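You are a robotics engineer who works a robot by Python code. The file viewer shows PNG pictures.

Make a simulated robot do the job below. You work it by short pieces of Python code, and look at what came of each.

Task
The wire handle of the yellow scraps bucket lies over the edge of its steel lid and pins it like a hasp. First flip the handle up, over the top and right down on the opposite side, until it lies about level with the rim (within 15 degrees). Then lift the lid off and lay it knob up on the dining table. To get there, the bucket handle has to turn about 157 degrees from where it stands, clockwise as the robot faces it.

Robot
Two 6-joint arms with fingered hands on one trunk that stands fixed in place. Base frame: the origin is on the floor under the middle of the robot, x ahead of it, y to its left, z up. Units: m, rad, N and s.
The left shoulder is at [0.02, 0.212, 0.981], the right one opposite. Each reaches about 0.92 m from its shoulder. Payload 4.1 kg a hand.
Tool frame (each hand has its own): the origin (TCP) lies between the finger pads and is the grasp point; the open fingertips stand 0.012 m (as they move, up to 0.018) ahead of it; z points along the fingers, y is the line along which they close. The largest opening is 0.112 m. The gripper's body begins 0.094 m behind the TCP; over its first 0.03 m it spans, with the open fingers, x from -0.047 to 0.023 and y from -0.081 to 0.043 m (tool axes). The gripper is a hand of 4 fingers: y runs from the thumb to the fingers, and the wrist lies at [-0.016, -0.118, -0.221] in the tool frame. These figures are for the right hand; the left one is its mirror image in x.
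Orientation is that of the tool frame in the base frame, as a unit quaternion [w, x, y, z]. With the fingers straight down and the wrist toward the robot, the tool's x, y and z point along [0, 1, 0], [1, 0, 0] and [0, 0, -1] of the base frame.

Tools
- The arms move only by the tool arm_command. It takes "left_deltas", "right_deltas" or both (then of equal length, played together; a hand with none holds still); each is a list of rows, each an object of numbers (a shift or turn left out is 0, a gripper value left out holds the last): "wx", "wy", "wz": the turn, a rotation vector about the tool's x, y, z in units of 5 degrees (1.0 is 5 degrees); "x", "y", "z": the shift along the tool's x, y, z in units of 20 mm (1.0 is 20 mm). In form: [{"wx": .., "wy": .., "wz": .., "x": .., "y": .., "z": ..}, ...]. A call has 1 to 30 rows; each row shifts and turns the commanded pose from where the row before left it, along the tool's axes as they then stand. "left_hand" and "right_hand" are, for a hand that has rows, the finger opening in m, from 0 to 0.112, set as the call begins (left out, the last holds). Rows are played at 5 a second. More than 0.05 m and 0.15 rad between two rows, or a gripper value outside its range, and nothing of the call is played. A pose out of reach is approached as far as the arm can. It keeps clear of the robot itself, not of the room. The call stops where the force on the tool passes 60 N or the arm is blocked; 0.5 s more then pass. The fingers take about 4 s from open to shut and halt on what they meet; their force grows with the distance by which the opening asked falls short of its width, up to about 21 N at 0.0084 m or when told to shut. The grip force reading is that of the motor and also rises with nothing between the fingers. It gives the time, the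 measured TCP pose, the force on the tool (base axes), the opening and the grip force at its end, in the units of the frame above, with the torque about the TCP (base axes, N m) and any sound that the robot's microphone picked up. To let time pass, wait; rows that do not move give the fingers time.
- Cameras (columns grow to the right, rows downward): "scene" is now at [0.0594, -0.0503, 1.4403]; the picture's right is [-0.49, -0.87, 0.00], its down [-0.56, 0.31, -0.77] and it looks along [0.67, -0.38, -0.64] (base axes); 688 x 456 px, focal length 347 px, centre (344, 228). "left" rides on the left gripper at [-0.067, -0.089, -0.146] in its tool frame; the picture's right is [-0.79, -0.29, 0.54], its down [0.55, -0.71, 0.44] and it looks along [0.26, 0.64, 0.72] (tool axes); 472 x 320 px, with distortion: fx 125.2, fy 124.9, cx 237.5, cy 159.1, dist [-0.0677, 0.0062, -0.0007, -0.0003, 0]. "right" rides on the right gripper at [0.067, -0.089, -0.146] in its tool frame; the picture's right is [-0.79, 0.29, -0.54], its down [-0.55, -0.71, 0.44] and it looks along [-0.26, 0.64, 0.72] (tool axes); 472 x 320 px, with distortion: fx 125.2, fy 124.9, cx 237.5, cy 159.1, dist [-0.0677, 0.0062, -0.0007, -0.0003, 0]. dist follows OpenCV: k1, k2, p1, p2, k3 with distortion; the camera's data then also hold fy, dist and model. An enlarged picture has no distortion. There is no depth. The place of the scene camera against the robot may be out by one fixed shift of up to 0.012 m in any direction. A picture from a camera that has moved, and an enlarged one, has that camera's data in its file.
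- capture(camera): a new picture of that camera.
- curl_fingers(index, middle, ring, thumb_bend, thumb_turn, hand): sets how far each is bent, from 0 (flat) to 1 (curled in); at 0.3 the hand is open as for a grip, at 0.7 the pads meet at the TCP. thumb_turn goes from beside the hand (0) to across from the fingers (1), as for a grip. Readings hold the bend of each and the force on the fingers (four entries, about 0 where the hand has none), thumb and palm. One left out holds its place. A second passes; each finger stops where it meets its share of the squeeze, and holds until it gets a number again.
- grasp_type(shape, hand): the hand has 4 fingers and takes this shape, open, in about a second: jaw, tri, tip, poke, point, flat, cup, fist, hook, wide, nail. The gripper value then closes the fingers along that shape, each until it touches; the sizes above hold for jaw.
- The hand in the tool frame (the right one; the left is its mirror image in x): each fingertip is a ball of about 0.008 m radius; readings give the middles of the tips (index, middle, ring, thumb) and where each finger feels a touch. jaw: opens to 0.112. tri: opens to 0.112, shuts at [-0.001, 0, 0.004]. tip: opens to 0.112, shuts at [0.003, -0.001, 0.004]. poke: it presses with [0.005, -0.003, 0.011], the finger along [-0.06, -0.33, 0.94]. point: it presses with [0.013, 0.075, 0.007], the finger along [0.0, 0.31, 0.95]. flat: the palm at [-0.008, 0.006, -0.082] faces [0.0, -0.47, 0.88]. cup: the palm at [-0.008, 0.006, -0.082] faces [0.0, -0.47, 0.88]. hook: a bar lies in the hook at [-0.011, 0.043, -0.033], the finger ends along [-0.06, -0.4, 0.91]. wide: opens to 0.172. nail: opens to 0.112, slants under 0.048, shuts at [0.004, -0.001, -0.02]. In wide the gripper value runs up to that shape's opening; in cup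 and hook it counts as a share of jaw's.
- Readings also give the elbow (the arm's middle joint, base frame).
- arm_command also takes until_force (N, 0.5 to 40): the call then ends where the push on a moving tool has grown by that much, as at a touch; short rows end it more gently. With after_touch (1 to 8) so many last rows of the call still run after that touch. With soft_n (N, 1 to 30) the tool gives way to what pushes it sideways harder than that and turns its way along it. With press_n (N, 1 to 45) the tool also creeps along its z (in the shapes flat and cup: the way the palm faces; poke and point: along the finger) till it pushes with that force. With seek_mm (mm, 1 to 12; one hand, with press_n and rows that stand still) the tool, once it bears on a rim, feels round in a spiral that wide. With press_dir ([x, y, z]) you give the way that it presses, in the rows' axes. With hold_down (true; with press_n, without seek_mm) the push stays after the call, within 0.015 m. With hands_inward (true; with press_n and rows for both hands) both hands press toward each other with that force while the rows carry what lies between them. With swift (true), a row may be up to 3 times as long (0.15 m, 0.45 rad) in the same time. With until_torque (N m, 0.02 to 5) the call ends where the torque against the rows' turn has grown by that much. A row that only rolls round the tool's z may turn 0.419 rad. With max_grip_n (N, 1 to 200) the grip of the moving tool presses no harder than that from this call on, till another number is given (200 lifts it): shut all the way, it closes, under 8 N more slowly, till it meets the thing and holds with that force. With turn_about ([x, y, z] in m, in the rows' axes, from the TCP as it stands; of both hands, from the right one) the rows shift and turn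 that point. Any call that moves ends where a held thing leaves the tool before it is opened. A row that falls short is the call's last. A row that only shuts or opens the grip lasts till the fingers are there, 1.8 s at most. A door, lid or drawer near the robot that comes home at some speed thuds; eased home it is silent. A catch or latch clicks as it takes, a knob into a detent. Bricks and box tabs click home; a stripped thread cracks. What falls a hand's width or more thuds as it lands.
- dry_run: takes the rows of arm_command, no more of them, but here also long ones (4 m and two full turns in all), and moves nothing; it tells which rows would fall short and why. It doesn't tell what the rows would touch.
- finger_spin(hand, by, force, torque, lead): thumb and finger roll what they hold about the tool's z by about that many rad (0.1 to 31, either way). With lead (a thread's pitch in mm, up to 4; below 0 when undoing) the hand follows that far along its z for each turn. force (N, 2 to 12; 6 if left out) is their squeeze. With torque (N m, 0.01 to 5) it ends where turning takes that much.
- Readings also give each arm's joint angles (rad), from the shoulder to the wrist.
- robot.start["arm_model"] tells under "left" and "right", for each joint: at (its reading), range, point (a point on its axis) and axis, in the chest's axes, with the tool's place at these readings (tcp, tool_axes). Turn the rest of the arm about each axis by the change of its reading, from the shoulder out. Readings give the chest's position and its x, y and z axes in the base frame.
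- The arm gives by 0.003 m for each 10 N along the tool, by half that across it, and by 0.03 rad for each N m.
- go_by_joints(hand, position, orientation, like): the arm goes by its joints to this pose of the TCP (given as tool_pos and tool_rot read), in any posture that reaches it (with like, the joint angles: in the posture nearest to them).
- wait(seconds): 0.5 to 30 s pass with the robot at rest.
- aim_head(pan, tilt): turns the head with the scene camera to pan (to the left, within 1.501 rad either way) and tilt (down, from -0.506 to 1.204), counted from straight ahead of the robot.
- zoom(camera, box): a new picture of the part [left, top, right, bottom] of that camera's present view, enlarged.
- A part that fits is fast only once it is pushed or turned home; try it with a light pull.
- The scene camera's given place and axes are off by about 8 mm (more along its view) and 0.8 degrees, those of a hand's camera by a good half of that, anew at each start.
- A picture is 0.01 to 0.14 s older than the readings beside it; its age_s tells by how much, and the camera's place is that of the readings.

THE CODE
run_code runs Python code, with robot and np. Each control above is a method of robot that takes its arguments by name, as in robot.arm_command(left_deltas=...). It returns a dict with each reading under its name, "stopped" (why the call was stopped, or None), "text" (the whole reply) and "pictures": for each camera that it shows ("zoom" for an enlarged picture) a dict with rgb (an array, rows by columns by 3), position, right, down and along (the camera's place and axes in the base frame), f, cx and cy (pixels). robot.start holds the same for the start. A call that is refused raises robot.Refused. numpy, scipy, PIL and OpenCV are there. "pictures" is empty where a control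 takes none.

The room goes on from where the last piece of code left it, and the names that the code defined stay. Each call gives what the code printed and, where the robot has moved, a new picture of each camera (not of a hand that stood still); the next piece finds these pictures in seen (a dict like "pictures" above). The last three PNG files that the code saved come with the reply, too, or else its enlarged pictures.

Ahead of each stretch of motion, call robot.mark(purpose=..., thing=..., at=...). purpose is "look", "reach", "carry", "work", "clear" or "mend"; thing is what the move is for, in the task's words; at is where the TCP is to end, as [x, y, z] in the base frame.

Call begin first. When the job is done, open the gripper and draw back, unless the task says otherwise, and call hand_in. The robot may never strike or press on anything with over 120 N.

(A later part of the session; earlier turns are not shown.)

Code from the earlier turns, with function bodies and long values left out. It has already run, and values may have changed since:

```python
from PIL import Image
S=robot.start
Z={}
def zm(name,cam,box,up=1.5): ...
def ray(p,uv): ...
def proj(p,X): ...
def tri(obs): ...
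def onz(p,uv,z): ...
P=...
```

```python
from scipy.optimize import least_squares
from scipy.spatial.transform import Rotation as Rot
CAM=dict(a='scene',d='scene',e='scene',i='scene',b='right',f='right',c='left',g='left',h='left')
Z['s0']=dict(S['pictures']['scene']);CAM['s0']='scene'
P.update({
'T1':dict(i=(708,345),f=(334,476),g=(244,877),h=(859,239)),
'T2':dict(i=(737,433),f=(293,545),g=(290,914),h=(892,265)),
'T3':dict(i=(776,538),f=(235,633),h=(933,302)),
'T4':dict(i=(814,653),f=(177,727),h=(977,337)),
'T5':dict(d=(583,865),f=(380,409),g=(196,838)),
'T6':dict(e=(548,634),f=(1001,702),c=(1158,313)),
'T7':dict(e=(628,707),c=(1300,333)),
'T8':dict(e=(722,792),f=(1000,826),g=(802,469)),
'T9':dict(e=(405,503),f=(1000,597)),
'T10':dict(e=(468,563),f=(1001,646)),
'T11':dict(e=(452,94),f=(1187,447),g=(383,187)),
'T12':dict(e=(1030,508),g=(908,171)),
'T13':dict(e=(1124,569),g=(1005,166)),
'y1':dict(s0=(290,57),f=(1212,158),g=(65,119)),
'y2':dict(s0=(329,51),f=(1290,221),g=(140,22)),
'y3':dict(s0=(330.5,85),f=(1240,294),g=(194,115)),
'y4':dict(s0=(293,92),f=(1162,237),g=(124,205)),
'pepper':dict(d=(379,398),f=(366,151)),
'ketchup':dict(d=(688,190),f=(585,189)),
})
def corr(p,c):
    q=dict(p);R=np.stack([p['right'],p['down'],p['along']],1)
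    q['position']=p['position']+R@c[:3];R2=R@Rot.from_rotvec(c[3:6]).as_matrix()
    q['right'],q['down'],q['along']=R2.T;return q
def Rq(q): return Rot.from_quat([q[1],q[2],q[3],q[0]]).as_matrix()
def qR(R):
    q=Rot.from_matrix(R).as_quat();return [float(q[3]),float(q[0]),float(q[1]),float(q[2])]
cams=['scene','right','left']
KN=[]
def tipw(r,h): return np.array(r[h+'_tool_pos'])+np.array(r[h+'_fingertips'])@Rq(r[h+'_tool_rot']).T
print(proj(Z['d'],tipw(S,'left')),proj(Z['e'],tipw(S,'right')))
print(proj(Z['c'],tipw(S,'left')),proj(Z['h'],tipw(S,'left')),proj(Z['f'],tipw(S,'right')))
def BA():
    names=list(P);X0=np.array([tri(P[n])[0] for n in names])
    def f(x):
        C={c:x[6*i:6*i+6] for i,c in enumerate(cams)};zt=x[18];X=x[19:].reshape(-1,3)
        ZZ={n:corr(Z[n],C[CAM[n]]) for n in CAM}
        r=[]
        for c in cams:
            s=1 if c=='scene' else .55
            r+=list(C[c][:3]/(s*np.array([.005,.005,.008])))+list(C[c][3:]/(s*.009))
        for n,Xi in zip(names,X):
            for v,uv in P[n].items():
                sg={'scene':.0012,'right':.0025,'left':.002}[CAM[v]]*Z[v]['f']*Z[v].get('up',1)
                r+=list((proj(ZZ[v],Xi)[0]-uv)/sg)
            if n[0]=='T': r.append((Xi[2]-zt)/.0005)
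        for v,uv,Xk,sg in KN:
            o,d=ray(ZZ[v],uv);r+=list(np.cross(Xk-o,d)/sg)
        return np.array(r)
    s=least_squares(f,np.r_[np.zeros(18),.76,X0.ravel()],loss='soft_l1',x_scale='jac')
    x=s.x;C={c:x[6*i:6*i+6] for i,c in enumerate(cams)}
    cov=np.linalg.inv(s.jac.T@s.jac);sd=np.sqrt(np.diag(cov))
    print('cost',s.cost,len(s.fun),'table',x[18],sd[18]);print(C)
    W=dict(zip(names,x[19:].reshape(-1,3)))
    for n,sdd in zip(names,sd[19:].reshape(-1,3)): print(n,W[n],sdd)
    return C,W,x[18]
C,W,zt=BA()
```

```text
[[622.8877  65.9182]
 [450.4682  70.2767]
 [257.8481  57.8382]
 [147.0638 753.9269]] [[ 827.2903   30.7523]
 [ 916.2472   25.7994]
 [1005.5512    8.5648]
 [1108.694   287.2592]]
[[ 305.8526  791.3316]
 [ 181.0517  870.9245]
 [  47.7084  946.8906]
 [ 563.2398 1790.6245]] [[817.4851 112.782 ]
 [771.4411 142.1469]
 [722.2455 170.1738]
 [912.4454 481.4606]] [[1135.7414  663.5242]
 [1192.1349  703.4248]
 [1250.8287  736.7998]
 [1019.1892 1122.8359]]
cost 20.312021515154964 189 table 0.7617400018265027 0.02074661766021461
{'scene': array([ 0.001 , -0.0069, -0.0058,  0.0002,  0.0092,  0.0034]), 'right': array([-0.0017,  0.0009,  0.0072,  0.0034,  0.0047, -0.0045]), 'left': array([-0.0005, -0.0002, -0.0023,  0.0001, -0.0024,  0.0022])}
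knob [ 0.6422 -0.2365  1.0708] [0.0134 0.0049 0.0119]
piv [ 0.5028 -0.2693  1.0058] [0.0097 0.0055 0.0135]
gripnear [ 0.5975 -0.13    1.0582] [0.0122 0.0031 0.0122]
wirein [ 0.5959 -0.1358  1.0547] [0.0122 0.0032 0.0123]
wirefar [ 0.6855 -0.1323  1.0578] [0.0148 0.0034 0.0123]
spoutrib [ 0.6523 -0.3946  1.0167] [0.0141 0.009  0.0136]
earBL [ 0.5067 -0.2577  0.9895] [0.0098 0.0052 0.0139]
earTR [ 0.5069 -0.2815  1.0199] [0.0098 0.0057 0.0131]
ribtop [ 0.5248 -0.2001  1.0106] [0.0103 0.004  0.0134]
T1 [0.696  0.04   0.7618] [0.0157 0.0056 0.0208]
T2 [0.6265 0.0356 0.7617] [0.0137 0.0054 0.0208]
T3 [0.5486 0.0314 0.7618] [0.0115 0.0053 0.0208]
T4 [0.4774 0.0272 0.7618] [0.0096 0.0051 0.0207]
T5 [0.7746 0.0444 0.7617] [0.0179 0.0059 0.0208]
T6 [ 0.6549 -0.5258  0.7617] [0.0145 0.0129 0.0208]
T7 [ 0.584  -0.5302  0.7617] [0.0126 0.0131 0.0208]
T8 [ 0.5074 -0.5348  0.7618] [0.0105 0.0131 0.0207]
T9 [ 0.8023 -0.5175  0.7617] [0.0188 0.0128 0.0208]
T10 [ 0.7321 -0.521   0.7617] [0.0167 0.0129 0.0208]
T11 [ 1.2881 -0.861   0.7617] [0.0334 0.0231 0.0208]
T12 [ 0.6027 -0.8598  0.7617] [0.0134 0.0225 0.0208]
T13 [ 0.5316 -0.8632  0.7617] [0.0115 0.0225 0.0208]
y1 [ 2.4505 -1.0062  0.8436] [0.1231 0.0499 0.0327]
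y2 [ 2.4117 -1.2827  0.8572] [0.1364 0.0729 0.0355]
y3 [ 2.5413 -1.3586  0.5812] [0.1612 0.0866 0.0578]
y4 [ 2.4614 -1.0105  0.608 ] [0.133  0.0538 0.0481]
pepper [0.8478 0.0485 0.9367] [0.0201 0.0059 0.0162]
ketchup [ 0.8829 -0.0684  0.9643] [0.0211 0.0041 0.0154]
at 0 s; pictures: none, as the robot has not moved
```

```python
tl=tipw(S,'left');tr=tipw(S,'right')
KN=[('d',(638,113),tl[0],.0015),('d',(465,123),tl[1],.0015),('d',(280,108),tl[2],.0015),('d',(180,815),tl[3],.003),
('e',(789,70),tr[0],.0015),('e',(874,65),tr[1],.0015),('e',(962,46),tr[2],.0015),('e',(1047,325),tr[3],.003),
('h',(822,103),tl[0],.002),('h',(777,133),tl[1],.002),('h',(922,470),tl[3],.003),
('f',(1134,660),tr[0],.002),('f',(1191,699),tr[1],.002)]
print(proj(S['pictures']['left'],tr))
zm('j','left',[320,0,430,70],3);CAM['j']='left'
print(proj(Z['j'],tr))
C,W,zt=BA()
```

```text
[[333.6007  41.187 ]
 [343.2691  33.9109]
 [353.0515  24.8254]
 [411.8813  44.4623]]
j (319, 472, 3) 400.2 -282.3 622.8
[[ 181.5492  608.3448]
 [ 305.2492  506.7916]
 [ 437.7344  378.1089]
 [1175.6118  542.5524]]
cost 23.669528132433108 228 table 0.7525374910343923 0.008038285438491933
{'scene': array([ 0.0011, -0.0053, -0.0132,  0.0002,  0.01  ,  0.001 ]), 'right': array([-0.0006,  0.0018,  0.004 ,  0.0029,  0.0065, -0.0067]), 'left': array([-0.0017,  0.0026, -0.0062,  0.0002, -0.0016,  0.0001])}
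knob [ 0.6453 -0.2365  1.0679] [0.0061 0.0022 0.0045]
piv [ 0.5038 -0.2701  1.002 ] [0.0044 0.0023 0.0049]
gripnear [ 0.5999 -0.1284  1.0549] [0.0055 0.0015 0.0044]
wirein [ 0.5983 -0.1344  1.0513] [0.0055 0.0015 0.0045]
wirefar [ 0.6894 -0.1307  1.0542] [0.0068 0.0017 0.0048]
spoutrib [ 0.6559 -0.3973  1.0131] [0.0069 0.0042 0.0056]
earBL [ 0.5077 -0.2584  0.9854] [0.0045 0.0022 0.0051]
earTR [ 0.5079 -0.2825  1.0164] [0.0044 0.0024 0.0047]
ribtop [ 0.526  -0.1998  1.0067] [0.0047 0.0018 0.0048]
T1 [0.7    0.0438 0.7526] [0.0074 0.0026 0.0081]
T2 [0.6294 0.0392 0.7525] [0.0066 0.0025 0.0081]
T3 [0.5503 0.035  0.7526] [0.0057 0.0024 0.008 ]
T4 [0.4779 0.0307 0.7526] [0.005  0.0022 0.008 ]
T5 [0.7798 0.0483 0.7524] [0.0085 0.0029 0.0081]
T6 [ 0.6597 -0.5323  0.7525] [0.0069 0.0059 0.008 ]
T7 [ 0.5877 -0.5369  0.7525] [0.0061 0.0059 0.0081]
T8 [ 0.5096 -0.5416  0.7526] [0.0052 0.0058 0.008 ]
T9 [ 0.8097 -0.5236  0.7525] [0.0088 0.006  0.0081]
T10 [ 0.7383 -0.5273  0.7525] [0.0079 0.006  0.0081]
T11 [ 1.3051 -0.8732  0.7525] [0.0158 0.0113 0.0081]
T12 [ 0.6075 -0.8735  0.7525] [0.0066 0.01   0.0081]
T13 [ 0.535  -0.877   0.7525] [0.0058 0.0099 0.0081]
y1 [ 2.4996 -1.0239  0.8324] [0.1058 0.043  0.0272]
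y2 [ 2.4614 -1.3074  0.8468] [0.1215 0.065  0.0307]
y3 [ 2.6011 -1.3894  0.5617] [0.1471 0.0792 0.0519]
y4 [ 2.5139 -1.0302  0.5903] [0.1165 0.0473 0.0412]
pepper [0.855  0.0531 0.93  ] [0.0097 0.0029 0.0068]
ketchup [ 0.8905 -0.0657  0.9584] [0.0103 0.0024 0.0067]
at 0 s; pictures: j.png
```

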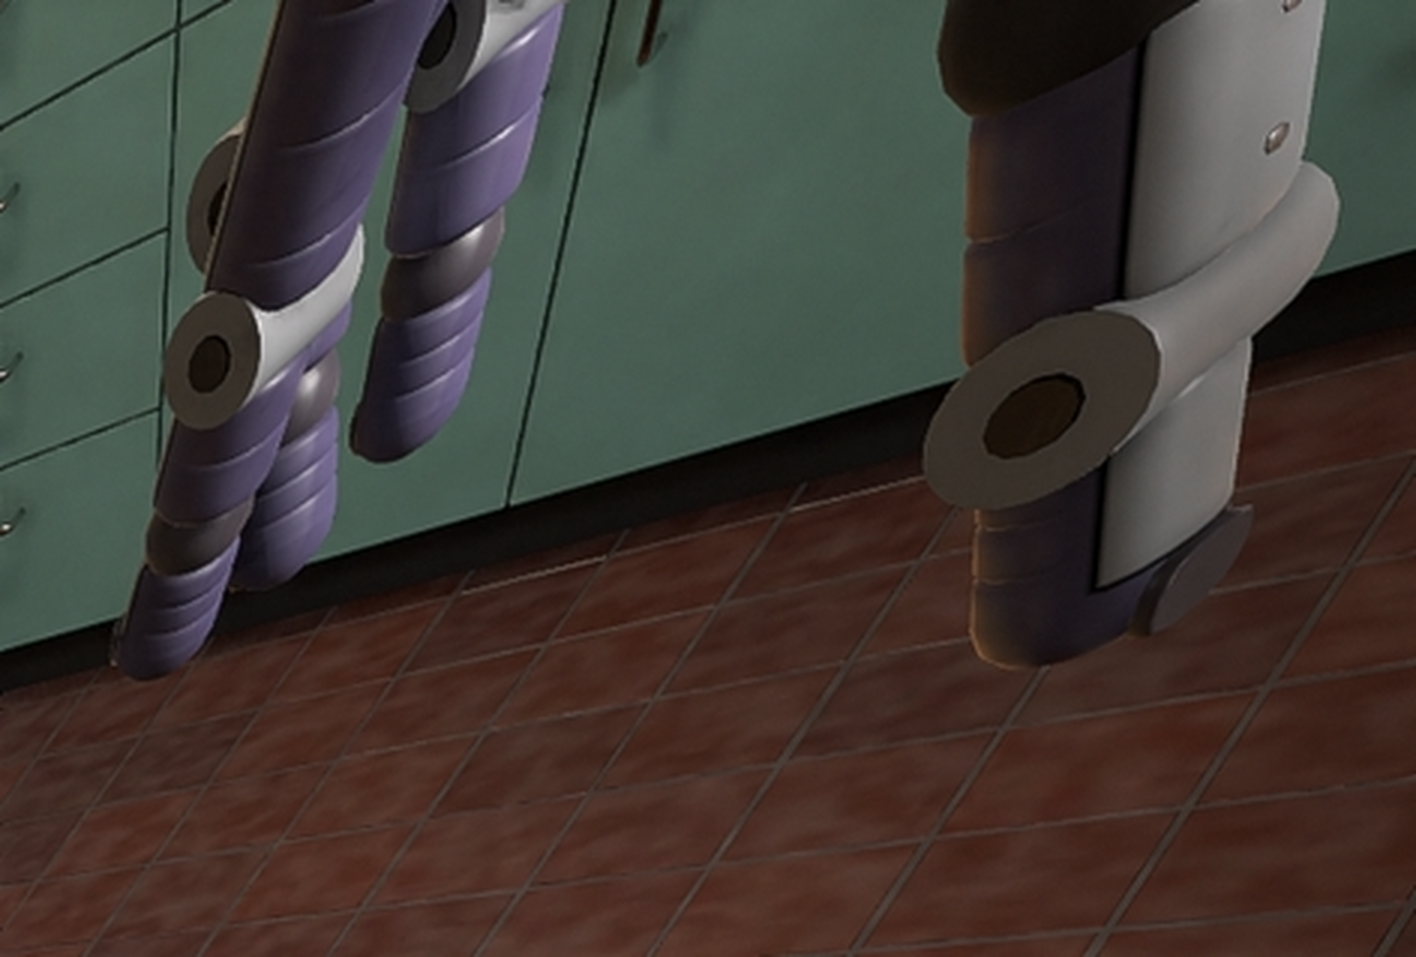

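```python
KN+=[('j',(163,635),tr[0],.002),('j',(280,545),tr[1],.002),('j',(400,418),tr[2],.002)]
import io,contextlib
with contextlib.redirect_stdout(io.StringIO()): C,W,zt=BA()
for k in ['knob','piv','gripnear','wirein','wirefar','spoutrib']: print(k,W[k])
print(zt)
ZZ={n:corr(Z[n],C[CAM[n]]) for n in CAM}
lid=dict(a=[(82,470),(82,520),(105,590),(160,655),(250,713),(370,755),(540,775),(850,728),(950,690),(1060,625),(1140,550),(1185,475),(1197,405),(1188,340),(1150,280),(1090,222),(1010,180),(900,146),(800,130),(700,126),(600,133),(380,187),(220,275),(160,325)],
b=[(204,380),(208,440),(240,530),(300,610),(370,680),(480,750),(600,808),(750,845),(880,852),(1000,828),(1090,780),(1140,700),(1154,630),(1142,560),(1110,490),(1050,405),(970,335),(880,278),(780,232),(680,198),(580,177),(480,173),(410,182),(230,295)],
c=[(320,620),(350,670),(410,710),(500,727),(600,712),(700,672),(850,555),(910,475),(945,390),(955,310),(940,240),(900,192),(850,165),(780,152),(700,160),(620,185),(540,228),(460,288)])
def circ(x,n=720):
    t=np.linspace(0,2*np.pi,n);R=Rot.from_rotvec([x[4],x[5],0]).as_matrix()
    return x[:3]+x[3]*np.stack([np.cos(t),np.sin(t),0*t],1)@R.T
def fitc(obs,x0,fix={}):
    def f(x):
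        n=Rot.from_rotvec([x[4],x[5],0]).apply([0,0,1]);r=[]
        for v,pts in obs.items():
            for uv in pts:
                o,d=ray(ZZ[v],uv);X=o+d*((x[:3]-o)@n)/(d@n);r.append(np.linalg.norm(X-x[:3])-x[3])
        for i,val in fix.items(): r.append(100*(x[i]-val))
        return np.array(r)*1000
    s=least_squares(f,x0);print(s.x,'rms',np.sqrt(np.mean(s.fun**2)));return s.x
L=fitc(lid,[.64,-.24,1.02,.13,0,0])
bot=dict(i=[(1062,287),(1100,318),(1150,334),(1200,339),(1260,330),(1310,302),(1345,265)],f=[(630,690),(680,728),(745,742),(800,730),(835,703)],c=[(700,872),(760,903),(830,910),(900,895),(980,850),(1040,780),(1066,700)])
B=fitc(bot,[.64,-.27,zt,.1,0,0],{2:zt+.002,4:0,5:0})
B=fitc(bot,[.64,-.27,zt,.1,0,0],{4:0,5:0})
rim=dict(a=[(900,718),(1000,682),(1100,635),(1190,570),(1255,495),(700,108),(800,103),(900,108),(600,125)],b=[(700,848),(800,868),(900,878),(1000,870),(1090,845),(930,295),(1000,345),(1080,410)],c=[(880,520),(930,455),(975,370),(1000,290),(500,235),(560,188),(640,140)])
Rm=fitc(rim,[.64,-.27,1.02,.13,0,0],{4:0,5:0})
```

```text
knob [ 0.6436 -0.2361  1.0694]
piv [ 0.5024 -0.2697  1.0037]
gripnear [ 0.5983 -0.1283  1.0563]
wirein [ 0.5967 -0.1343  1.0527]
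wirefar [ 0.6875 -0.1306  1.0557]
spoutrib [ 0.6541 -0.3965  1.0148]
0.7549398323556306
[ 0.6458 -0.2371  1.024   0.1336 -0.0055  0.0025] rms 0.7364029369000668
[ 0.6468 -0.2607  0.7569  0.1039  0.      0.    ] rms 1.199255017695201
[ 0.6437 -0.2596  0.7625  0.1038  0.     -0.    ] rms 1.0910267342112676
[ 0.6446 -0.2592  1.0253  0.1347 -0.     -0.    ] rms 1.3423544417605378
at 0 s; pictures: none, as the robot has not moved
```

```python
ang=np.radians(3.5);A=np.array([np.cos(ang),np.sin(ang),0]);U=np.array([-np.sin(ang),np.cos(ang),0]);Wz=np.array([0,0,1.])
O=np.array([.6448,-.2605,1.0037]);RH=.143
def loc(X): return np.array([(X-O)@A,(X-O)@U,(X-O)@Wz])
sp=dict(a=[(1130,162),(1200,192),(1240,218),(1270,262),(1290,330),(1303,400)],b=[(1180,520),(1220,590),(1245,660),(1248,710),(1210,770),(1160,830)],c=[(700,118),(780,92),(840,81),(880,90),(930,120),(980,165),(1015,230)])
for v in sp: print(v,[loc(onz(ZZ[v],uv,1.022))[:2].round(3).tolist() for uv in sp[v]])
for k in ['knob','piv','gripnear','wirein','wirefar','spoutrib']: print(k,loc(W[k]))
M=S['arm_model']['right'];chest=np.array(S['chest position'])
def FK(q,full=False):
    R=np.eye(3);t=np.zeros(3);pts=[]
    for i in range(7):
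        p=np.array(M['point'][i]);pts.append(R@p+t+chest)
        if i==2: continue
        Ri=Rot.from_rotvec(np.array(M['axis'][i])*(q[i]-M['at'][i])).as_matrix()
        t=t+R@(p-Ri@p);R=R@Ri
    out=(R@np.array(M['tcp'])+t+chest,R@np.array(M['tool_axes']).T)
    return out+(np.array(pts),) if full else out
idx=[0,1,3,4,5,6];lo=np.array(M['range'])[idx,0];hi=np.array(M['range'])[idx,1]
def IK(p,R,q0):
    def f(x):
        q=np.zeros(7);q[idx]=x;pp,RR=FK(q);return np.r_[pp-p,.2*Rot.from_matrix(RR@R.T).as_rotvec()]
    s=least_squares(f,np.clip(np.array(q0)[idx],lo+1e-4,hi-1e-4),bounds=(lo,hi));q=np.zeros(7);q[idx]=s.x
    return q,np.linalg.norm(s.fun)
def G(th): th=np.radians(th);return O+RH*(np.cos(th)*U+np.sin(th)*Wz)
def RHd(rho,beta,sgn=1,yaw=0):
    b=np.radians(beta);z=np.sin(b)*A-np.cos(b)*Wz;y=sgn*U;x=np.cross(y,z)
    return Rot.from_rotvec(A*np.radians(rho)).as_matrix()@Rot.from_rotvec(Wz*np.radians(yaw)).as_matrix()@np.stack([x,y,z],1)
from scipy.spatial.transform import Slerp
def interp(p0,R0,p1,R1,n):
    sl=Slerp([0,1],Rot.from_matrix([R0,R1]));return [(p0+(p1-p0)*s,sl(s).as_matrix()) for s in np.linspace(0,1,n+1)[1:]]
q0=np.array(S['right_joint angles']);p0=np.array(S['right_tool_pos']);R0=Rq(S['right_tool_rot'])
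for sgn in (1,-1):
  for beta,yaw in ((25,0),(35,0),(45,0),(25,-15*sgn),(35,-15*sgn)):
    print('sgn',sgn,'beta',beta,'yaw',yaw);q=q0
    for p,R in interp(p0,R0,G(23),RHd(-45,beta,sgn,yaw),8): q,e=IK(p,R,q)
    for th,rho in ((23,-45),(55,-28),(90,-8),(130,8),(168,15)):
        q,e=IK(G(th),RHd(rho,beta,sgn,yaw),q);print('  ',th,q.round(2),round(e,4),FK(q,1)[2][3].round(2),FK(q,1)[2][5].round(2))
```

```text
a [[0.039, -0.138], [0.016, -0.146], [-0.001, -0.148], [-0.024, -0.142], [-0.053, -0.128], [-0.08, -0.113]]
b [[0.074, -0.12], [0.044, -0.137], [0.012, -0.148], [-0.012, -0.149], [-0.047, -0.134], [-0.081, -0.116]]
c [[0.064, -0.125], [0.034, -0.141], [0.009, -0.149], [-0.012, -0.145], [-0.043, -0.133], [-0.075, -0.116], [-0.105, -0.09]]
knob [0.0003 0.0244 0.0657]
piv [-0.1427 -0.0005 -0.    ]
gripnear [-0.0383  0.1348  0.0526]
wirein [-0.0403  0.1289  0.049 ]
wirefar [0.0506 0.1271 0.052 ]
spoutrib [ 0.0009 -0.1363  0.0111]
sgn 1 beta 25 yaw 0
   23 [-0.51  0.81  0.    0.96 -0.55  1.29 -1.34] 0.0 [ 0.28 -0.16  1.25] [ 0.55 -0.07  1.29]
   55 [-0.38  0.9   0.    0.31 -0.23  1.66 -1.6 ] 0.0 [ 0.31 -0.17  1.21] [ 0.56 -0.19  1.36]
   90 [-0.12  0.82  0.    0.19  0.16  1.71 -1.69] 0.0196 [ 0.31 -0.26  1.21] [ 0.54 -0.35  1.36]
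   130 [ 0.19  0.85  0.    0.11  0.54  1.76 -1.77] 0.0334 [ 0.32 -0.34  1.16] [ 0.53 -0.49  1.29]
   168 [ 0.36  0.97  0.    0.08  0.7   1.77 -1.87] 0.0318 [ 0.33 -0.38  1.11] [ 0.54 -0.55  1.19]
sgn 1 beta 35 yaw 0
   23 [-0.51  0.66  0.    1.29 -0.63  1.   -1.32] 0.0 [ 0.24 -0.19  1.28] [ 0.52 -0.08  1.28]
   55 [-0.38  0.61  0.    0.96 -0.24  1.18 -1.62] 0.0 [ 0.24 -0.23  1.28] [ 0.53 -0.2   1.34]
   90 [-0.1   0.7   0.    0.44  0.21  1.53 -1.82] 0.0 [ 0.29 -0.28  1.23] [ 0.54 -0.36  1.35]
   130 [ 0.21  0.86  0.    0.1   0.6   1.73 -1.86] 0.0108 [ 0.32 -0.35  1.16] [ 0.53 -0.5   1.28]
   168 [ 0.39  0.98  0.    0.07  0.76  1.74 -1.96] 0.01 [ 0.32 -0.39  1.1 ] [ 0.54 -0.56  1.18]
sgn 1 beta 45 yaw 0
   23 [-0.49  0.55  0.    1.54 -0.75  0.75 -1.29] 0.0 [ 0.22 -0.21  1.3 ] [ 0.49 -0.1   1.26]
   55 [-0.37  0.47  0.    1.24 -0.24  0.88 -1.71] 0.0 [ 0.21 -0.25  1.3 ] [ 0.5  -0.21  1.32]
   90 [-0.08  0.5   0.    0.88  0.28  1.16 -2.02] 0.0 [ 0.23 -0.3   1.28] [ 0.51 -0.36  1.33]
   130 [ 0.24  0.66  0.    0.56  0.67  1.44 -2.14] 0.0 [ 0.27 -0.36  1.21] [ 0.51 -0.5   1.26]
   168 [ 0.42  0.79  0.    0.53  0.84  1.5  -2.27] 0.0 [ 0.28 -0.41  1.16] [ 0.52 -0.57  1.17]
sgn 1 beta 25 yaw -15
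   23 [-0.54  0.72  0.    1.26 -0.78  1.06 -0.93] 0.0 [ 0.25 -0.17  1.27] [ 0.53 -0.06  1.27]
   55 [-0.42  0.65  0.    0.93 -0.4   1.19 -1.24] 0.0 [ 0.25 -0.21  1.27] [ 0.53 -0.17  1.35]
   90 [-0.16  0.81  0.    0.22  0.05  1.62 -1.47] 0.0001 [ 0.31 -0.25  1.21] [ 0.54 -0.33  1.37]
   130 [ 0.15  0.84  0.    0.13  0.43  1.66 -1.56] 0.0134 [ 0.32 -0.33  1.17] [ 0.53 -0.47  1.3 ]
   168 [ 0.33  0.95  0.    0.1   0.61  1.68 -1.66] 0.0109 [ 0.33 -0.38  1.12] [ 0.54 -0.54  1.21]
sgn 1 beta 35 yaw -15
   23 [-0.53  0.61  0.    1.54 -0.99  0.84 -0.81] 0.0 [ 0.23 -0.2   1.29] [ 0.49 -0.06  1.25]
   55 [-0.43  0.51  0.    1.27 -0.51  0.88 -1.21] 0.0 [ 0.21 -0.24  1.3 ] [ 0.5  -0.17  1.33]
   90 [-0.17  0.51  0.    0.91  0.04  1.09 -1.58] 0.0 [ 0.23 -0.29  1.28] [ 0.51 -0.33  1.35]
   130 [ 0.16  0.64  0.    0.58  0.46  1.35 -1.77] 0.0 [ 0.27 -0.35  1.23] [ 0.52 -0.47  1.29]
   168 [ 0.35  0.74  0.    0.59  0.66  1.37 -1.94] 0.0 [ 0.28 -0.39  1.18] [ 0.52 -0.54  1.2 ]
sgn -1 beta 25 yaw 0
   23 [-0.58  1.    0.    1.42 -1.61  1.85  2.57] 0.0 [ 0.3 -0.1  1.2] [0.52 0.08 1.11]
   55 [-0.55  0.8   0.    1.35 -1.45  1.67  2.42] 0.0 [ 0.27 -0.15  1.25] [0.52 0.01 1.24]
   90 [-0.42  0.63  0.    1.22 -1.21  1.47  2.23] 0.0 [ 0.25 -0.21  1.28] [ 0.53 -0.12  1.32]
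   130 [-0.19  0.56  0.    1.16 -0.96  1.26  2.04] 0.0 [ 0.24 -0.27  1.27] [ 0.54 -0.27  1.32]
   168 [-0.02  0.56  0.    1.3  -0.87  1.02  2.03] 0.0 [ 0.25 -0.31  1.26] [ 0.54 -0.34  1.25]
sgn -1 beta 35 yaw 0
   23 [-0.56  0.92  0.    1.64 -1.71  1.79  2.78] 0.0 [ 0.29 -0.12  1.22] [0.48 0.07 1.1 ]
   55 [-0.54  0.7   0.    1.58 -1.57  1.57  2.66] 0.0 [ 0.25 -0.17  1.27] [ 0.49 -0.    1.22]
   90 [-0.41  0.52  0.    1.49 -1.35  1.31  2.5 ] 0.0 [ 0.22 -0.24  1.3 ] [ 0.5  -0.13  1.3 ]
   130 [-0.18  0.44  0.    1.45 -1.11  1.04  2.34] 0.0 [ 0.21 -0.29  1.29] [ 0.5  -0.27  1.3 ]
   168 [ 0.01  0.46  0.    1.57 -1.08  0.79  2.36] 0.0 [ 0.22 -0.32  1.28] [ 0.51 -0.34  1.23]
sgn -1 beta 45 yaw 0
   23 [-0.53  0.87  0.    1.82 -1.85  1.77  2.98] 0.0 [ 0.28 -0.14  1.23] [0.46 0.05 1.08]
   55 [-0.51  0.64  0.    1.78 -1.72  1.51  2.9 ] 0.0 [ 0.24 -0.19  1.28] [ 0.46 -0.02  1.19]
   90 [-0.38  0.44  0.    1.71 -1.53  1.2   2.79] 0.0 [ 0.2  -0.26  1.31] [ 0.47 -0.13  1.27]
   130 [-0.14  0.36  0.    1.69 -1.36  0.87  2.68] 0.0 [ 0.18 -0.31  1.3 ] [ 0.48 -0.27  1.27]
   168 [ 0.06  0.39  0.    1.78 -1.45  0.62  2.81] 0.0 [ 0.19 -0.34  1.29] [ 0.48 -0.33  1.2 ]
sgn -1 beta 25 yaw 15
   23 [-0.57  0.88  0.    1.59 -1.65  1.68  2.41] 0.0 [ 0.28 -0.13  1.23] [0.49 0.06 1.14]
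   55 [-0.53  0.68  0.    1.5  -1.48  1.48  2.26] 0.0 [ 0.24 -0.18  1.28] [ 0.49 -0.02  1.25]
   90 [-0.38  0.52  0.    1.38 -1.21  1.24  2.06] 0.0 [ 0.22 -0.24  1.29] [ 0.5  -0.16  1.33]
   130 [-0.14  0.47  0.    1.3  -0.91  1.02  1.83] 0.0 [ 0.22 -0.29  1.29] [ 0.51 -0.3   1.32]
   168 [ 0.04  0.49  0.    1.4  -0.8   0.79  1.78] 0.0 [ 0.23 -0.33  1.27] [ 0.52 -0.38  1.24]
sgn -1 beta 35 yaw 15
   23 [-0.55  0.79  0.    1.78 -1.77  1.6   2.61] 0.0 [ 0.27 -0.15  1.25] [0.46 0.04 1.13]
   55 [-0.51  0.58  0.    1.71 -1.62  1.36  2.5 ] 0.0 [ 0.22 -0.21  1.29] [ 0.46 -0.04  1.24]
   90 [-0.35  0.41  0.    1.61 -1.37  1.06  2.33] 0.0 [ 0.19 -0.27  1.31] [ 0.47 -0.17  1.31]
   130 [-0.1   0.36  0.    1.55 -1.07  0.78  2.11] 0.0 [ 0.18 -0.31  1.3 ] [ 0.48 -0.31  1.29]
   168 [ 0.09  0.4   0.    1.63 -1.02  0.53  2.09] 0.0 [ 0.2  -0.34  1.28] [ 0.49 -0.38  1.22]
at 0 s; pictures: none, as the robot has not moved
```

```python
pl=np.array(S['left_tool_pos']);Rl=Rq(S['left_tool_rot'])
def handpts(p,R,m=1):
    # spheres (tool frame, right hand): centre, radius
    s=[([.012,.063,.004],.01),([-.011,.064,.004],.01),([-.034,.064,0],.01),([0,-.064,.002],.012),([.012,.07,-.04],.012),([-.035,.07,-.04],.012),([0,-.055,-.05],.016),
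       ([.01,.04,-.09],.018),([-.035,.04,-.09],.018),([-.012,-.02,-.12],.045),([-.014,-.06,-.16],.045),([-.016,-.118,-.221],.05),([.067,-.089,-.146],.03)]
    return np.array([p+R@(np.array(c)*[m,1,1]) for c,_ in s]),np.array([r for _,r in s])
LP,LR=handpts(pl,Rl,-1)
def clear(q):
    p,R,pts=FK(q,1);HP,HR=handpts(p,R)
    arm=np.vstack([np.linspace(pts[i],pts[j],8) for i,j in ((1,3),(3,4),(4,5),(5,6))])
    da=(np.linalg.norm(arm[:,None]-LP[None],axis=2)-LR[None]-.05).min()
    dh=(np.linalg.norm(HP[:,None]-LP[None],axis=2)-LR[None]-HR[:,None]).min()
    return round(da,3),round(dh,3)
for beta,yaw in ((8,0),(12,0),(16,0)):
  for r0 in (-40,-30,-20,-10):
    print('beta',beta,'r0',r0);q=q0
    for p,R in interp(p0,R0,G(23),RHd(r0,beta,-1,yaw),8): q,e=IK(p,R,q)
    R=RHd(r0,beta,-1,yaw);qq,e=IK(G(23)-.05*R[:,2],R,q);print('   pre',qq.round(2),round(e,4),clear(qq))
    for th,rho in ((23,r0),(55,r0*.8),(90,r0*.3),(130,8),(168,8)):
        q,e=IK(G(th),RHd(rho,beta,-1,yaw),q);print('  ',th,q.round(2),round(e,4),FK(q,1)[2][3:6].round(2).tolist(),clear(q))
```

```text
1.93  1.84] 0.009 (np.float64(-0.0), np.float64(0.106))
   23 [-0.56  1.11  0.    0.64 -1.1   1.85  2.  ] 0.0 [[0.32, -0.09, 1.17], [0.4, -0.05, 1.2], [0.58, 0.02, 1.25]] (np.float64(0.014), np.float64(0.133))
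   55 [-0.51  1.09  0.    0.41 -1.15  1.88  1.76] 0.0074 [[0.32, -0.1, 1.17], [0.4, -0.08, 1.23], [0.57, -0.04, 1.31]] (np.float64(0.001), np.float64(0.115))
   90 [-0.4   0.98  0.    0.41 -1.09  1.81  1.64] 0.0115 [[0.32, -0.15, 1.19], [0.4, -0.14, 1.25], [0.57, -0.13, 1.35]] (np.float64(0.038), np.float64(0.149))
   130 [-0.2   0.92  0.    0.39 -0.89  1.71  1.53] 0.011 [[0.33, -0.22, 1.19], [0.41, -0.23, 1.25], [0.58, -0.27, 1.34]] (np.float64(0.121), np.float64(0.231))
   168 [-0.07  0.82  0.    0.78 -0.86  1.46  1.67] 0.0 [[0.32, -0.27, 1.2], [0.41, -0.28, 1.24], [0.6, -0.32, 1.26]] (np.float64(0.169), np.float64(0.285))
beta 12 r0 -40
   pre [-0.64  1.19  0.    0.81 -1.52  1.99  2.07] 0.0 (np.float64(0.055), np.float64(0.156))
   23 [-0.58  1.14  0.    1.01 -1.49  1.93  2.23] 0.0 [[0.32, -0.07, 1.16], [0.4, -0.02, 1.16], [0.56, 0.09, 1.15]] (np.float64(0.055), np.float64(0.179))
   55 [-0.54  1.    0.    0.94 -1.44  1.86  2.07] 0.0 [[0.31, -0.11, 1.2], [0.39, -0.06, 1.22], [0.56, 0.03, 1.24]] (np.float64(0.002), np.float64(0.122))
   90 [-0.42  0.89  0.    0.71 -1.21  1.74  1.84] 0.0 [[0.3, -0.16, 1.22], [0.39, -0.14, 1.26], [0.57, -0.1, 1.33]] (np.float64(0.032), np.float64(0.137))
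   130 [-0.2   0.91  0.    0.39 -0.88  1.69  1.56] 0.0017 [[0.33, -0.22, 1.19], [0.41, -0.23, 1.25], [0.58, -0.27, 1.34]] (np.float64(0.122), np.float64(0.232))
   168 [-0.07  0.73  0.    0.98 -0.88  1.34  1.79] 0.0 [[0.29, -0.28, 1.22], [0.39, -0.28, 1.25], [0.59, -0.32, 1.26]] (np.float64(0.175), np.float64(0.277))
beta 12 r0 -30
   pre [-0.64  1.14  0.    0.75 -1.39  1.95  2.05] 0.0 (np.float64(0.027), np.float64(0.139))
   23 [-0.58  1.09  0.    0.97 -1.36  1.86  2.21] 0.0 [[0.31, -0.08, 1.18], [0.39, -0.03, 1.19], [0.56, 0.08, 1.18]] (np.float64(0.031), np.float64(0.152))
   55 [-0.54  0.99  0.    0.85 -1.34  1.83  2.03] 0.0 [[0.3, -0.11, 1.2], [0.39, -0.07, 1.23], [0.57, 0.01, 1.27]] (np.float64(-0.008), np.float64(0.115))
   90 [-0.41  0.91  0.    0.62 -1.16  1.75  1.79] 0.0 [[0.31, -0.16, 1.21], [0.39, -0.14, 1.26], [0.57, -0.11, 1.34]] (np.float64(0.034), np.float64(0.141))
   130 [-0.2   0.91  0.    0.39 -0.88  1.69  1.56] 0.0017 [[0.33, -0.22, 1.19], [0.41, -0.23, 1.25], [0.58, -0.27, 1.34]] (np.float64(0.122), np.float64(0.232))
   168 [-0.07  0.73  0.    0.98 -0.88  1.34  1.79] 0.0 [[0.29, -0.28, 1.22], [0.39, -0.28, 1.25], [0.59, -0.32, 1.26]] (np.float64(0.175), np.float64(0.277))
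beta 12 r0 -20
   pre [-0.63  1.1   0.    0.68 -1.26  1.91  2.02] 0.0 (np.float64(0.0), np.float64(0.118))
   23 [-0.58  1.04  0.    0.93 -1.22  1.8   2.19] 0.0 [[0.3, -0.09, 1.19], [0.39, -0.04, 1.21], [0.56, 0.05, 1.22]] (np.float64(0.01), np.float64(0.132))
   55 [-0.53  0.99  0.    0.75 -1.23  1.81  1.97] 0.0 [[0.3, -0.12, 1.2], [0.39, -0.08, 1.24], [0.57, -0.01, 1.29]] (np.float64(-0.013), np.float64(0.109))
   90 [-0.4   0.97  0.    0.44 -1.13  1.79  1.69] 0.0 [[0.32, -0.15, 1.19], [0.4, -0.14, 1.25], [0.57, -0.12, 1.35]] (np.float64(0.034), np.float64(0.146))
   130 [-0.2   0.91  0.    0.39 -0.88  1.69  1.56] 0.0017 [[0.33, -0.22, 1.19], [0.41, -0.23, 1.25], [0.58, -0.27, 1.34]] (np.float64(0.122), np.float64(0.232))
   168 [-0.07  0.73  0.    0.98 -0.88  1.34  1.79] 0.0 [[0.29, -0.28, 1.22], [0.39, -0.28, 1.25], [0.59, -0.32, 1.26]] (np.float64(0.175), np.float64(0.277))
beta 12 r0 -10
   pre [-0.6   1.05  0.    0.63 -1.12  1.87  1.99] 0.0 (np.float64(-0.021), np.float64(0.101))
   23 [-0.56  1.    0.    0.89 -1.09  1.74  2.17] 0.0 [[0.3, -0.11, 1.2], [0.38, -0.06, 1.23], [0.57, 0.02, 1.25]] (np.float64(-0.009), np.float64(0.119))
   55 [-0.52  1.    0.    0.61 -1.12  1.82  1.9 ] 0.0 [[0.31, -0.12, 1.2], [0.39, -0.09, 1.24], [0.57, -0.04, 1.32]] (np.float64(-0.011), np.float64(0.111))
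   90 [-0.4   0.97  0.    0.41 -1.09  1.79  1.68] 0.0021 [[0.32, -0.16, 1.19], [0.4, -0.14, 1.25], [0.57, -0.14, 1.35]] (np.float64(0.038), np.float64(0.149))
   130 [-0.2   0.91  0.    0.39 -0.88  1.69  1.56] 0.0017 [[0.33, -0.22, 1.19], [0.41, -0.23, 1.25], [0.58, -0.27, 1.34]] (np.float64(0.122), np.float64(0.232))
   168 [-0.07  0.73  0.    0.98 -0.88  1.34  1.79] 0.0 [[0.29, -0.28, 1.22], [0.39, -0.28, 1.25], [0.59, -0.32, 1.26]] (np.float64(0.175), np.float64(0.277))
beta 16 r0 -40
   pre [-0.65  1.09  0.    1.04 -1.49  1.95  2.24] 0.0 (np.float64(0.034), np.float64(0.146))
   23 [-0.58  1.08  0.    1.16 -1.49  1.89  2.35] 0.0 [[0.31, -0.08, 1.18], [0.39, -0.03, 1.17], [0.55, 0.09, 1.14]] (np.float64(0.042), np.float64(0.169))
   55 [-0.54  0.93  0.    1.1  -1.45  1.81  2.19] 0.0 [[0.29, -0.12, 1.22], [0.38, -0.07, 1.23], [0.55, 0.03, 1.23]] (np.float64(-0.008), np.float64(0.108))
   90 [-0.42  0.79  0.    0.94 -1.21  1.65  1.99] 0.0 [[0.28, -0.18, 1.24], [0.37, -0.15, 1.28], [0.56, -0.11, 1.33]] (np.float64(0.038), np.float64(0.124))
   130 [-0.2   0.73  0.    0.78 -0.88  1.51  1.77] 0.0 [[0.29, -0.25, 1.24], [0.38, -0.25, 1.28], [0.57, -0.27, 1.34]] (np.float64(0.134), np.float64(0.224))
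   168 [-0.06  0.66  0.    1.13 -0.92  1.23  1.91] 0.0 [[0.28, -0.29, 1.24], [0.37, -0.29, 1.26], [0.57, -0.32, 1.26]] (np.float64(0.18), np.float64(0.269))
beta 16 r0 -30
   pre [-0.65  1.04  0.    1.   -1.37  1.88  2.23] 0.0 (np.float64(0.007), np.float64(0.124))
   23 [-0.59  1.03  0.    1.12 -1.37  1.81  2.33] 0.0 [[0.3, -0.09, 1.2], [0.38, -0.04, 1.2], [0.55, 0.07, 1.18]] (np.float64(0.02), np.float64(0.142))
   55 [-0.54  0.91  0.    1.03 -1.34  1.76  2.16] 0.0 [[0.29, -0.13, 1.22], [0.37, -0.08, 1.24], [0.55, 0.01, 1.26]] (np.float64(-0.018), np.float64(0.101))
   90 [-0.42  0.79  0.    0.89 -1.16  1.65  1.96] 0.0 [[0.28, -0.18, 1.24], [0.37, -0.16, 1.28], [0.56, -0.12, 1.33]] (np.float64(0.042), np.float64(0.128))
   130 [-0.2   0.73  0.    0.78 -0.88  1.51  1.77] 0.0 [[0.29, -0.25, 1.24], [0.38, -0.25, 1.28], [0.57, -0.27, 1.34]] (np.float64(0.134), np.float64(0.224))
   168 [-0.06  0.66  0.    1.13 -0.92  1.23  1.91] 0.0 [[0.28, -0.29, 1.24], [0.37, -0.29, 1.26], [0.57, -0.32, 1.26]] (np.float64(0.18), np.float64(0.269))
beta 16 r0 -20
   pre [-0.64  0.98  0.    0.96 -1.24  1.82  2.21] 0.0 (np.float64(-0.023), np.float64(0.101))
   23 [-0.58  0.97  0.    1.09 -1.24  1.73  2.32] 0.0 [[0.29, -0.1, 1.21], [0.37, -0.05, 1.22], [0.55, 0.05, 1.21]] (np.float64(-0.003), np.float64(0.119))
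   55 [-0.54  0.89  0.    0.96 -1.23  1.73  2.12] 0.0 [[0.29, -0.13, 1.23], [0.37, -0.09, 1.26], [0.55, -0.01, 1.29]] (np.float64(-0.021), np.float64(0.096))
   90 [-0.41  0.79  0.    0.84 -1.12  1.65  1.93] 0.0 [[0.29, -0.18, 1.24], [0.37, -0.16, 1.28], [0.56, -0.13, 1.34]] (np.float64(0.045), np.float64(0.132))
   130 [-0.2   0.73  0.    0.78 -0.88  1.51  1.77] 0.0 [[0.29, -0.25, 1.24], [0.38, -0.25, 1.28], [0.57, -0.27, 1.34]] (np.float64(0.134), np.float64(0.224))
   168 [-0.06  0.66  0.    1.13 -0.92  1.23  1.91] 0.0 [[0.28, -0.29, 1.24], [0.37, -0.29, 1.26], [0.57, -0.32, 1.26]] (np.float64(0.18), np.float64(0.269))
beta 16 r0 -10
   pre [-0.62  0.92  0.    0.93 -1.11  1.76  2.19] 0.0 (np.float64(-0.043), np.float64(0.084))
   23 [-0.57  0.92  0.    1.06 -1.11  1.66  2.29] 0.0 [[0.29, -0.12, 1.22], [0.37, -0.07, 1.24], [0.55, 0.02, 1.24]] (np.float64(-0.019), np.float64(0.105))
   55 [-0.53  0.87  0.    0.88 -1.12  1.71  2.08] 0.0 [[0.29, -0.14, 1.23], [0.37, -0.1, 1.27], [0.55, -0.04, 1.31]] (np.float64(-0.014), np.float64(0.097))
   90 [-0.4   0.8   0.    0.78 -1.07  1.66  1.9 ] 0.0 [[0.29, -0.18, 1.24], [0.37, -0.16, 1.28], [0.56, -0.14, 1.35]] (np.float64(0.049), np.float64(0.138))
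   130 [-0.2   0.73  0.    0.78 -0.88  1.51  1.77] 0.0 [[0.29, -0.25, 1.24], [0.38, -0.25, 1.28], [0.57, -0.27, 1.34]] (np.float64(0.134), np.float64(0.224))
   168 [-0.06  0.66  0.    1.13 -0.92  1.23  1.91] 0.0 [[0.28, -0.29, 1.24], [0.37, -0.29, 1.26], [0.57, -0.32, 1.26]] (np.float64(0.18), np.float64(0.269))
at 0 s; pictures: none, as the robot has not moved
```

```python
def rows(p,R,poses):
    out=[]
    for p1,R1 in poses:
        d=R.T@(p1-p)/.02;w=Rot.from_matrix(R.T@R1).as_rotvec()/np.radians(5)
        out.append(dict(x=float(d[0]),y=float(d[1]),z=float(d[2]),wx=float(w[0]),wy=float(w[1]),wz=float(w[2])));p,R=p1,R1
    return out
def ease(n): s=np.linspace(0,1,n+1)[1:];return (1-np.cos(np.pi*s))/2
def bez(pts,s):
    pts=[np.array(p,float) for p in pts]
    while len(pts)>1: pts=[a+(b-a)*s for a,b in zip(pts,pts[1:])]
    return pts[0]
def path(pts,Ra,Rb,n):
    sl=Slerp([0,1],Rot.from_matrix([Ra,Rb]));return [(bez(pts,s),sl(min(1,s)).as_matrix()) for s in ease(n)]
def mx(rs): return max(np.linalg.norm([r['x'],r['y'],r['z']])*.02 for r in rs),max(np.linalg.norm([r['wx'],r['wy'],r['wz']])*np.radians(5) for r in rs)
BETA=16;Rg=RHd(-25,BETA,-1)
gc=O+.1345*U+.0535*Wz
ppre=gc-.055*Rg[:,2]
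N=18
pr=path([p0,[.5,-.28,1.25],ppre-.07*Rg[:,2],ppre],R0,Rg,N)
pl1=np.array([.32,.17,1.28]);plp=path([pl,pl1],Rl,Rl,12)+[(pl1,Rl)]*(N-12)
q=q0
for (p,R),(a,b) in zip(pr,plp):
    LP,LR=handpts(a,b,-1);q,e=IK(p,R,q);print(p.round(3),q.round(2),round(e,4),*clear(q))
for th,rho in ((22,-25),(40,-24),(55,-22),(75,-17),(90,-12),(110,-6),(130,0),(168,10)):
    q,e=IK(G(th),RHd(rho,BETA,-1),q);print('  ',th,q.round(2),round(e,4),*clear(q))
rr=rows(p0,R0,pr);rl=rows(pl,Rl,plp);print(mx(rr),mx(rl))
print(robot.dry_run(right_deltas=rr,left_deltas=rl)['text'])
```

```text
[ 0.311 -0.347  1.262] [-0.63 -0.29  0.    1.64 -0.81  1.56  0.83] 0.0 0.201 0.154
[ 0.324 -0.342  1.261] [-0.63 -0.26  0.    1.64 -0.83  1.54  0.86] 0.0 0.2 0.159
[ 0.344 -0.333  1.259] [-0.62 -0.22  0.    1.65 -0.86  1.5   0.93] 0.0 0.199 0.168
[ 0.371 -0.32   1.255] [-0.62 -0.16  0.    1.66 -0.91  1.47  1.02] 0.0 0.197 0.176
[ 0.401 -0.301  1.25 ] [-0.62 -0.08  0.    1.66 -0.96  1.44  1.15] 0.0 0.194 0.171
[ 0.434 -0.278  1.241] [-0.63  0.01  0.    1.66 -1.02  1.43  1.29] 0.0 0.191 0.166
[ 0.467 -0.25   1.23 ] [-0.64  0.12  0.    1.64 -1.08  1.44  1.45] 0.0 0.18 0.159
[ 0.499 -0.221  1.217] [-0.65  0.24  0.    1.6  -1.14  1.46  1.6 ] 0.0 0.155 0.155
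[ 0.528 -0.191  1.202] [-0.67  0.37  0.    1.53 -1.18  1.51  1.74] 0.0 0.13 0.13
[ 0.553 -0.163  1.186] [-0.68  0.5   0.    1.45 -1.21  1.56  1.86] 0.0 0.103 0.103
[ 0.573 -0.14   1.169] [-0.68  0.62  0.    1.35 -1.23  1.63  1.95] 0.0 0.083 0.084
[ 0.589 -0.122  1.154] [-0.69  0.73  0.    1.25 -1.25  1.69  2.03] 0.0 0.072 0.075
[ 0.601 -0.11   1.139] [-0.68  0.83  0.    1.15 -1.27  1.74  2.08] 0.0 0.068 0.077
[ 0.609 -0.104  1.127] [-0.68  0.9   0.    1.07 -1.28  1.79  2.13] 0.0 0.068 0.086
[ 0.615 -0.102  1.118] [-0.67  0.96  0.    1.02 -1.29  1.82  2.16] 0.0 0.068 0.096
[ 0.618 -0.103  1.111] [-0.66  0.99  0.    0.98 -1.3   1.84  2.19] 0.0 0.071 0.102
[ 0.62  -0.104  1.107] [-0.65  1.01  0.    0.96 -1.3   1.86  2.2 ] 0.0 0.074 0.106
[ 0.62  -0.105  1.105] [-0.65  1.01  0.    0.96 -1.3   1.86  2.21] 0.0 0.074 0.108
   22 [-0.59  1.    0.    1.11 -1.3   1.77  2.33] 0.0 0.11 0.146
   40 [-0.57  0.95  0.    1.05 -1.32  1.77  2.23] 0.0 0.117 0.146
   55 [-0.54  0.9   0.    1.01 -1.31  1.76  2.15] 0.0 0.137 0.159
   75 [-0.48  0.83  0.    0.97 -1.27  1.7   2.06] 0.0 0.176 0.195
   90 [-0.42  0.79  0.    0.94 -1.21  1.65  1.99] 0.0 0.214 0.237
   110 [-0.33  0.73  0.    0.93 -1.12  1.56  1.93] 0.0 0.265 0.296
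   130 [-0.23  0.7   0.    0.96 -1.03  1.46  1.88] 0.0 0.31 0.354
   168 [-0.06  0.67  0.    1.09 -0.88  1.24  1.87] 0.0 0.368 0.438
(np.float64(0.04544095905818405), np.float64(0.10121860817663166)) (np.float64(0.02414791746723829), np.float64(0.0))
every row is in reach
left fingertips at the last pose, as now bent (base frame): [[0.374, 0.134, 1.277], [0.384, 0.155, 1.277], [0.393, 0.176, 1.281], [0.261, 0.193, 1.279]]
right fingertips at the last pose, as now bent (base frame): [[0.635, -0.161, 1.132], [0.614, -0.166, 1.126], [0.59, -0.168, 1.124], [0.616, -0.047, 1.077]]
at 0 s; pictures: scene
```

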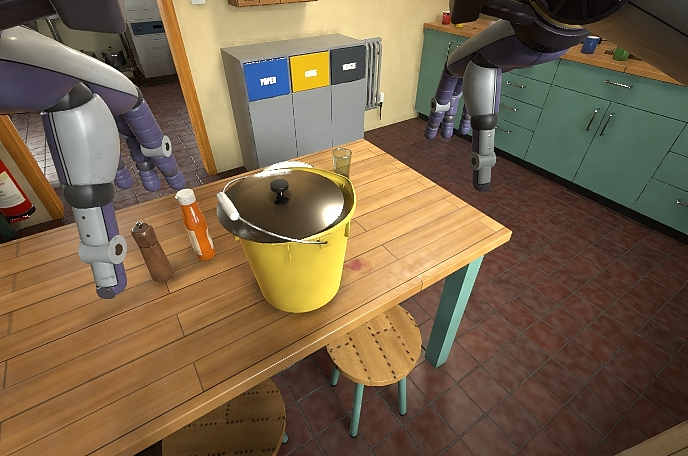

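```python
def show(r,h='right'):
    print('stopped',r['stopped'],'t',r['time'])
    for k in r:
        if k.startswith(h) or 'sound' in k: print(' ',k,r[k])
robot.mark(purpose='reach',thing='wire handle of the yellow scraps bucket',at=ppre.tolist())
r=robot.arm_command(right_deltas=rr,left_deltas=rl,right_hand=.04)
pc,Rc=pr[-1];print(r['text']);print(pc,qR(Rc))
zm('k','scene',[170,140,320,240],2);CAM['k']='scene'
cp=robot.capture(camera='right')['pictures']['right'];u,v=proj(cp,gc)[0];print(u,v)
zm('l','right',[int(u-60),int(v-45),int(u+60),int(v+45)],3);CAM['l']='right'
cp=robot.capture(camera='left')['pictures']['left'];u,v=proj(cp,gc)[0];print(u,v)
zm('m','left',[int(u-50),int(v-45),int(u+60),int(v+35)],3);CAM['m']='left'
r1=r
```

```text
time: 4.1
left_tool_pos: [0.3199, 0.1682, 1.2799]
left_tool_rot: [0.0, 0.83, 0.558, 0.0]
left_force: [-1.0, -0.1, -0.1]
left_torque: [0.01, -0.02, 0.02]
left_grip_width: 0.1119
left_gripper_force: 0.0
left_shape: jaw
left_bend: [0.3, 0.3, 0.3, 0.3, 0.97]
left_finger forces: [0.0, 0.1, 0.0, 0.0, 0.1, 0.1]
left_fingertips: [[-0.0116, 0.0624, 0.0038], [0.0112, 0.0643, 0.0039], [0.0342, 0.064, 0.0001], [0.0002, -0.0636, 0.0016]]
left_joint angles: [-0.908, -0.129, 0.0, 1.496, -0.499, 1.449, 0.391]
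left_elbow: [0.0128, 0.3513, 1.3283]
right_tool_pos: [0.619, -0.1038, 1.1043]
right_tool_rot: [0.212, 0.965, 0.061, 0.143]
right_force: [-0.1, -0.4, -0.2]
right_torque: [0.03, -0.03, -0.01]
right_grip_width: 0.0408
right_gripper_force: 0.2
right_shape: jaw
right_bend: [0.56, 0.56, 0.56, 0.56, 1.0]
right_finger forces: [0.0, 0.0, 0.0, 0.0, 0.0, 0.0]
right_fingertips: [[0.0087, 0.0279, 0.0041], [-0.0108, 0.0286, 0.0043], [-0.0311, 0.0282, 0.0009], [0.0, -0.0289, 0.0031]]
right_joint angles: [-0.653, 1.007, 0.0, 0.976, -1.304, 1.859, 2.22]
right_elbow: [0.2858, -0.0789, 1.2063]
left joints allow a turn about the tool's z of: [1.222, -1.222]
right joints allow a turn about the tool's z of: [0.175, -2.967]
chest position: [-0.0003, -0.001, 0.9802]
chest axes: [[1.0, 0.0, 0.0], [0.0, 1.0, 0.0], [0.0, 0.0, 1.0]]
head pan, tilt: [-0.511, 0.691]
[ 0.6201 -0.1049  1.1051] [0.21008387720349866, 0.9654239409846483, 0.0596329973936226, 0.14235618825561408]
k (456, 688, 3) 1582.3 795.4 401.3
219.7874825900037 193.78244951127945
l (319, 472, 3) 418.9 303.0 38.2
265.5132724498305 106.74855797368326
m (319, 472, 3) 452.8 107.0 384.6
at 4 s; pictures: scene, right, left, k.png, l.png, m.png
```

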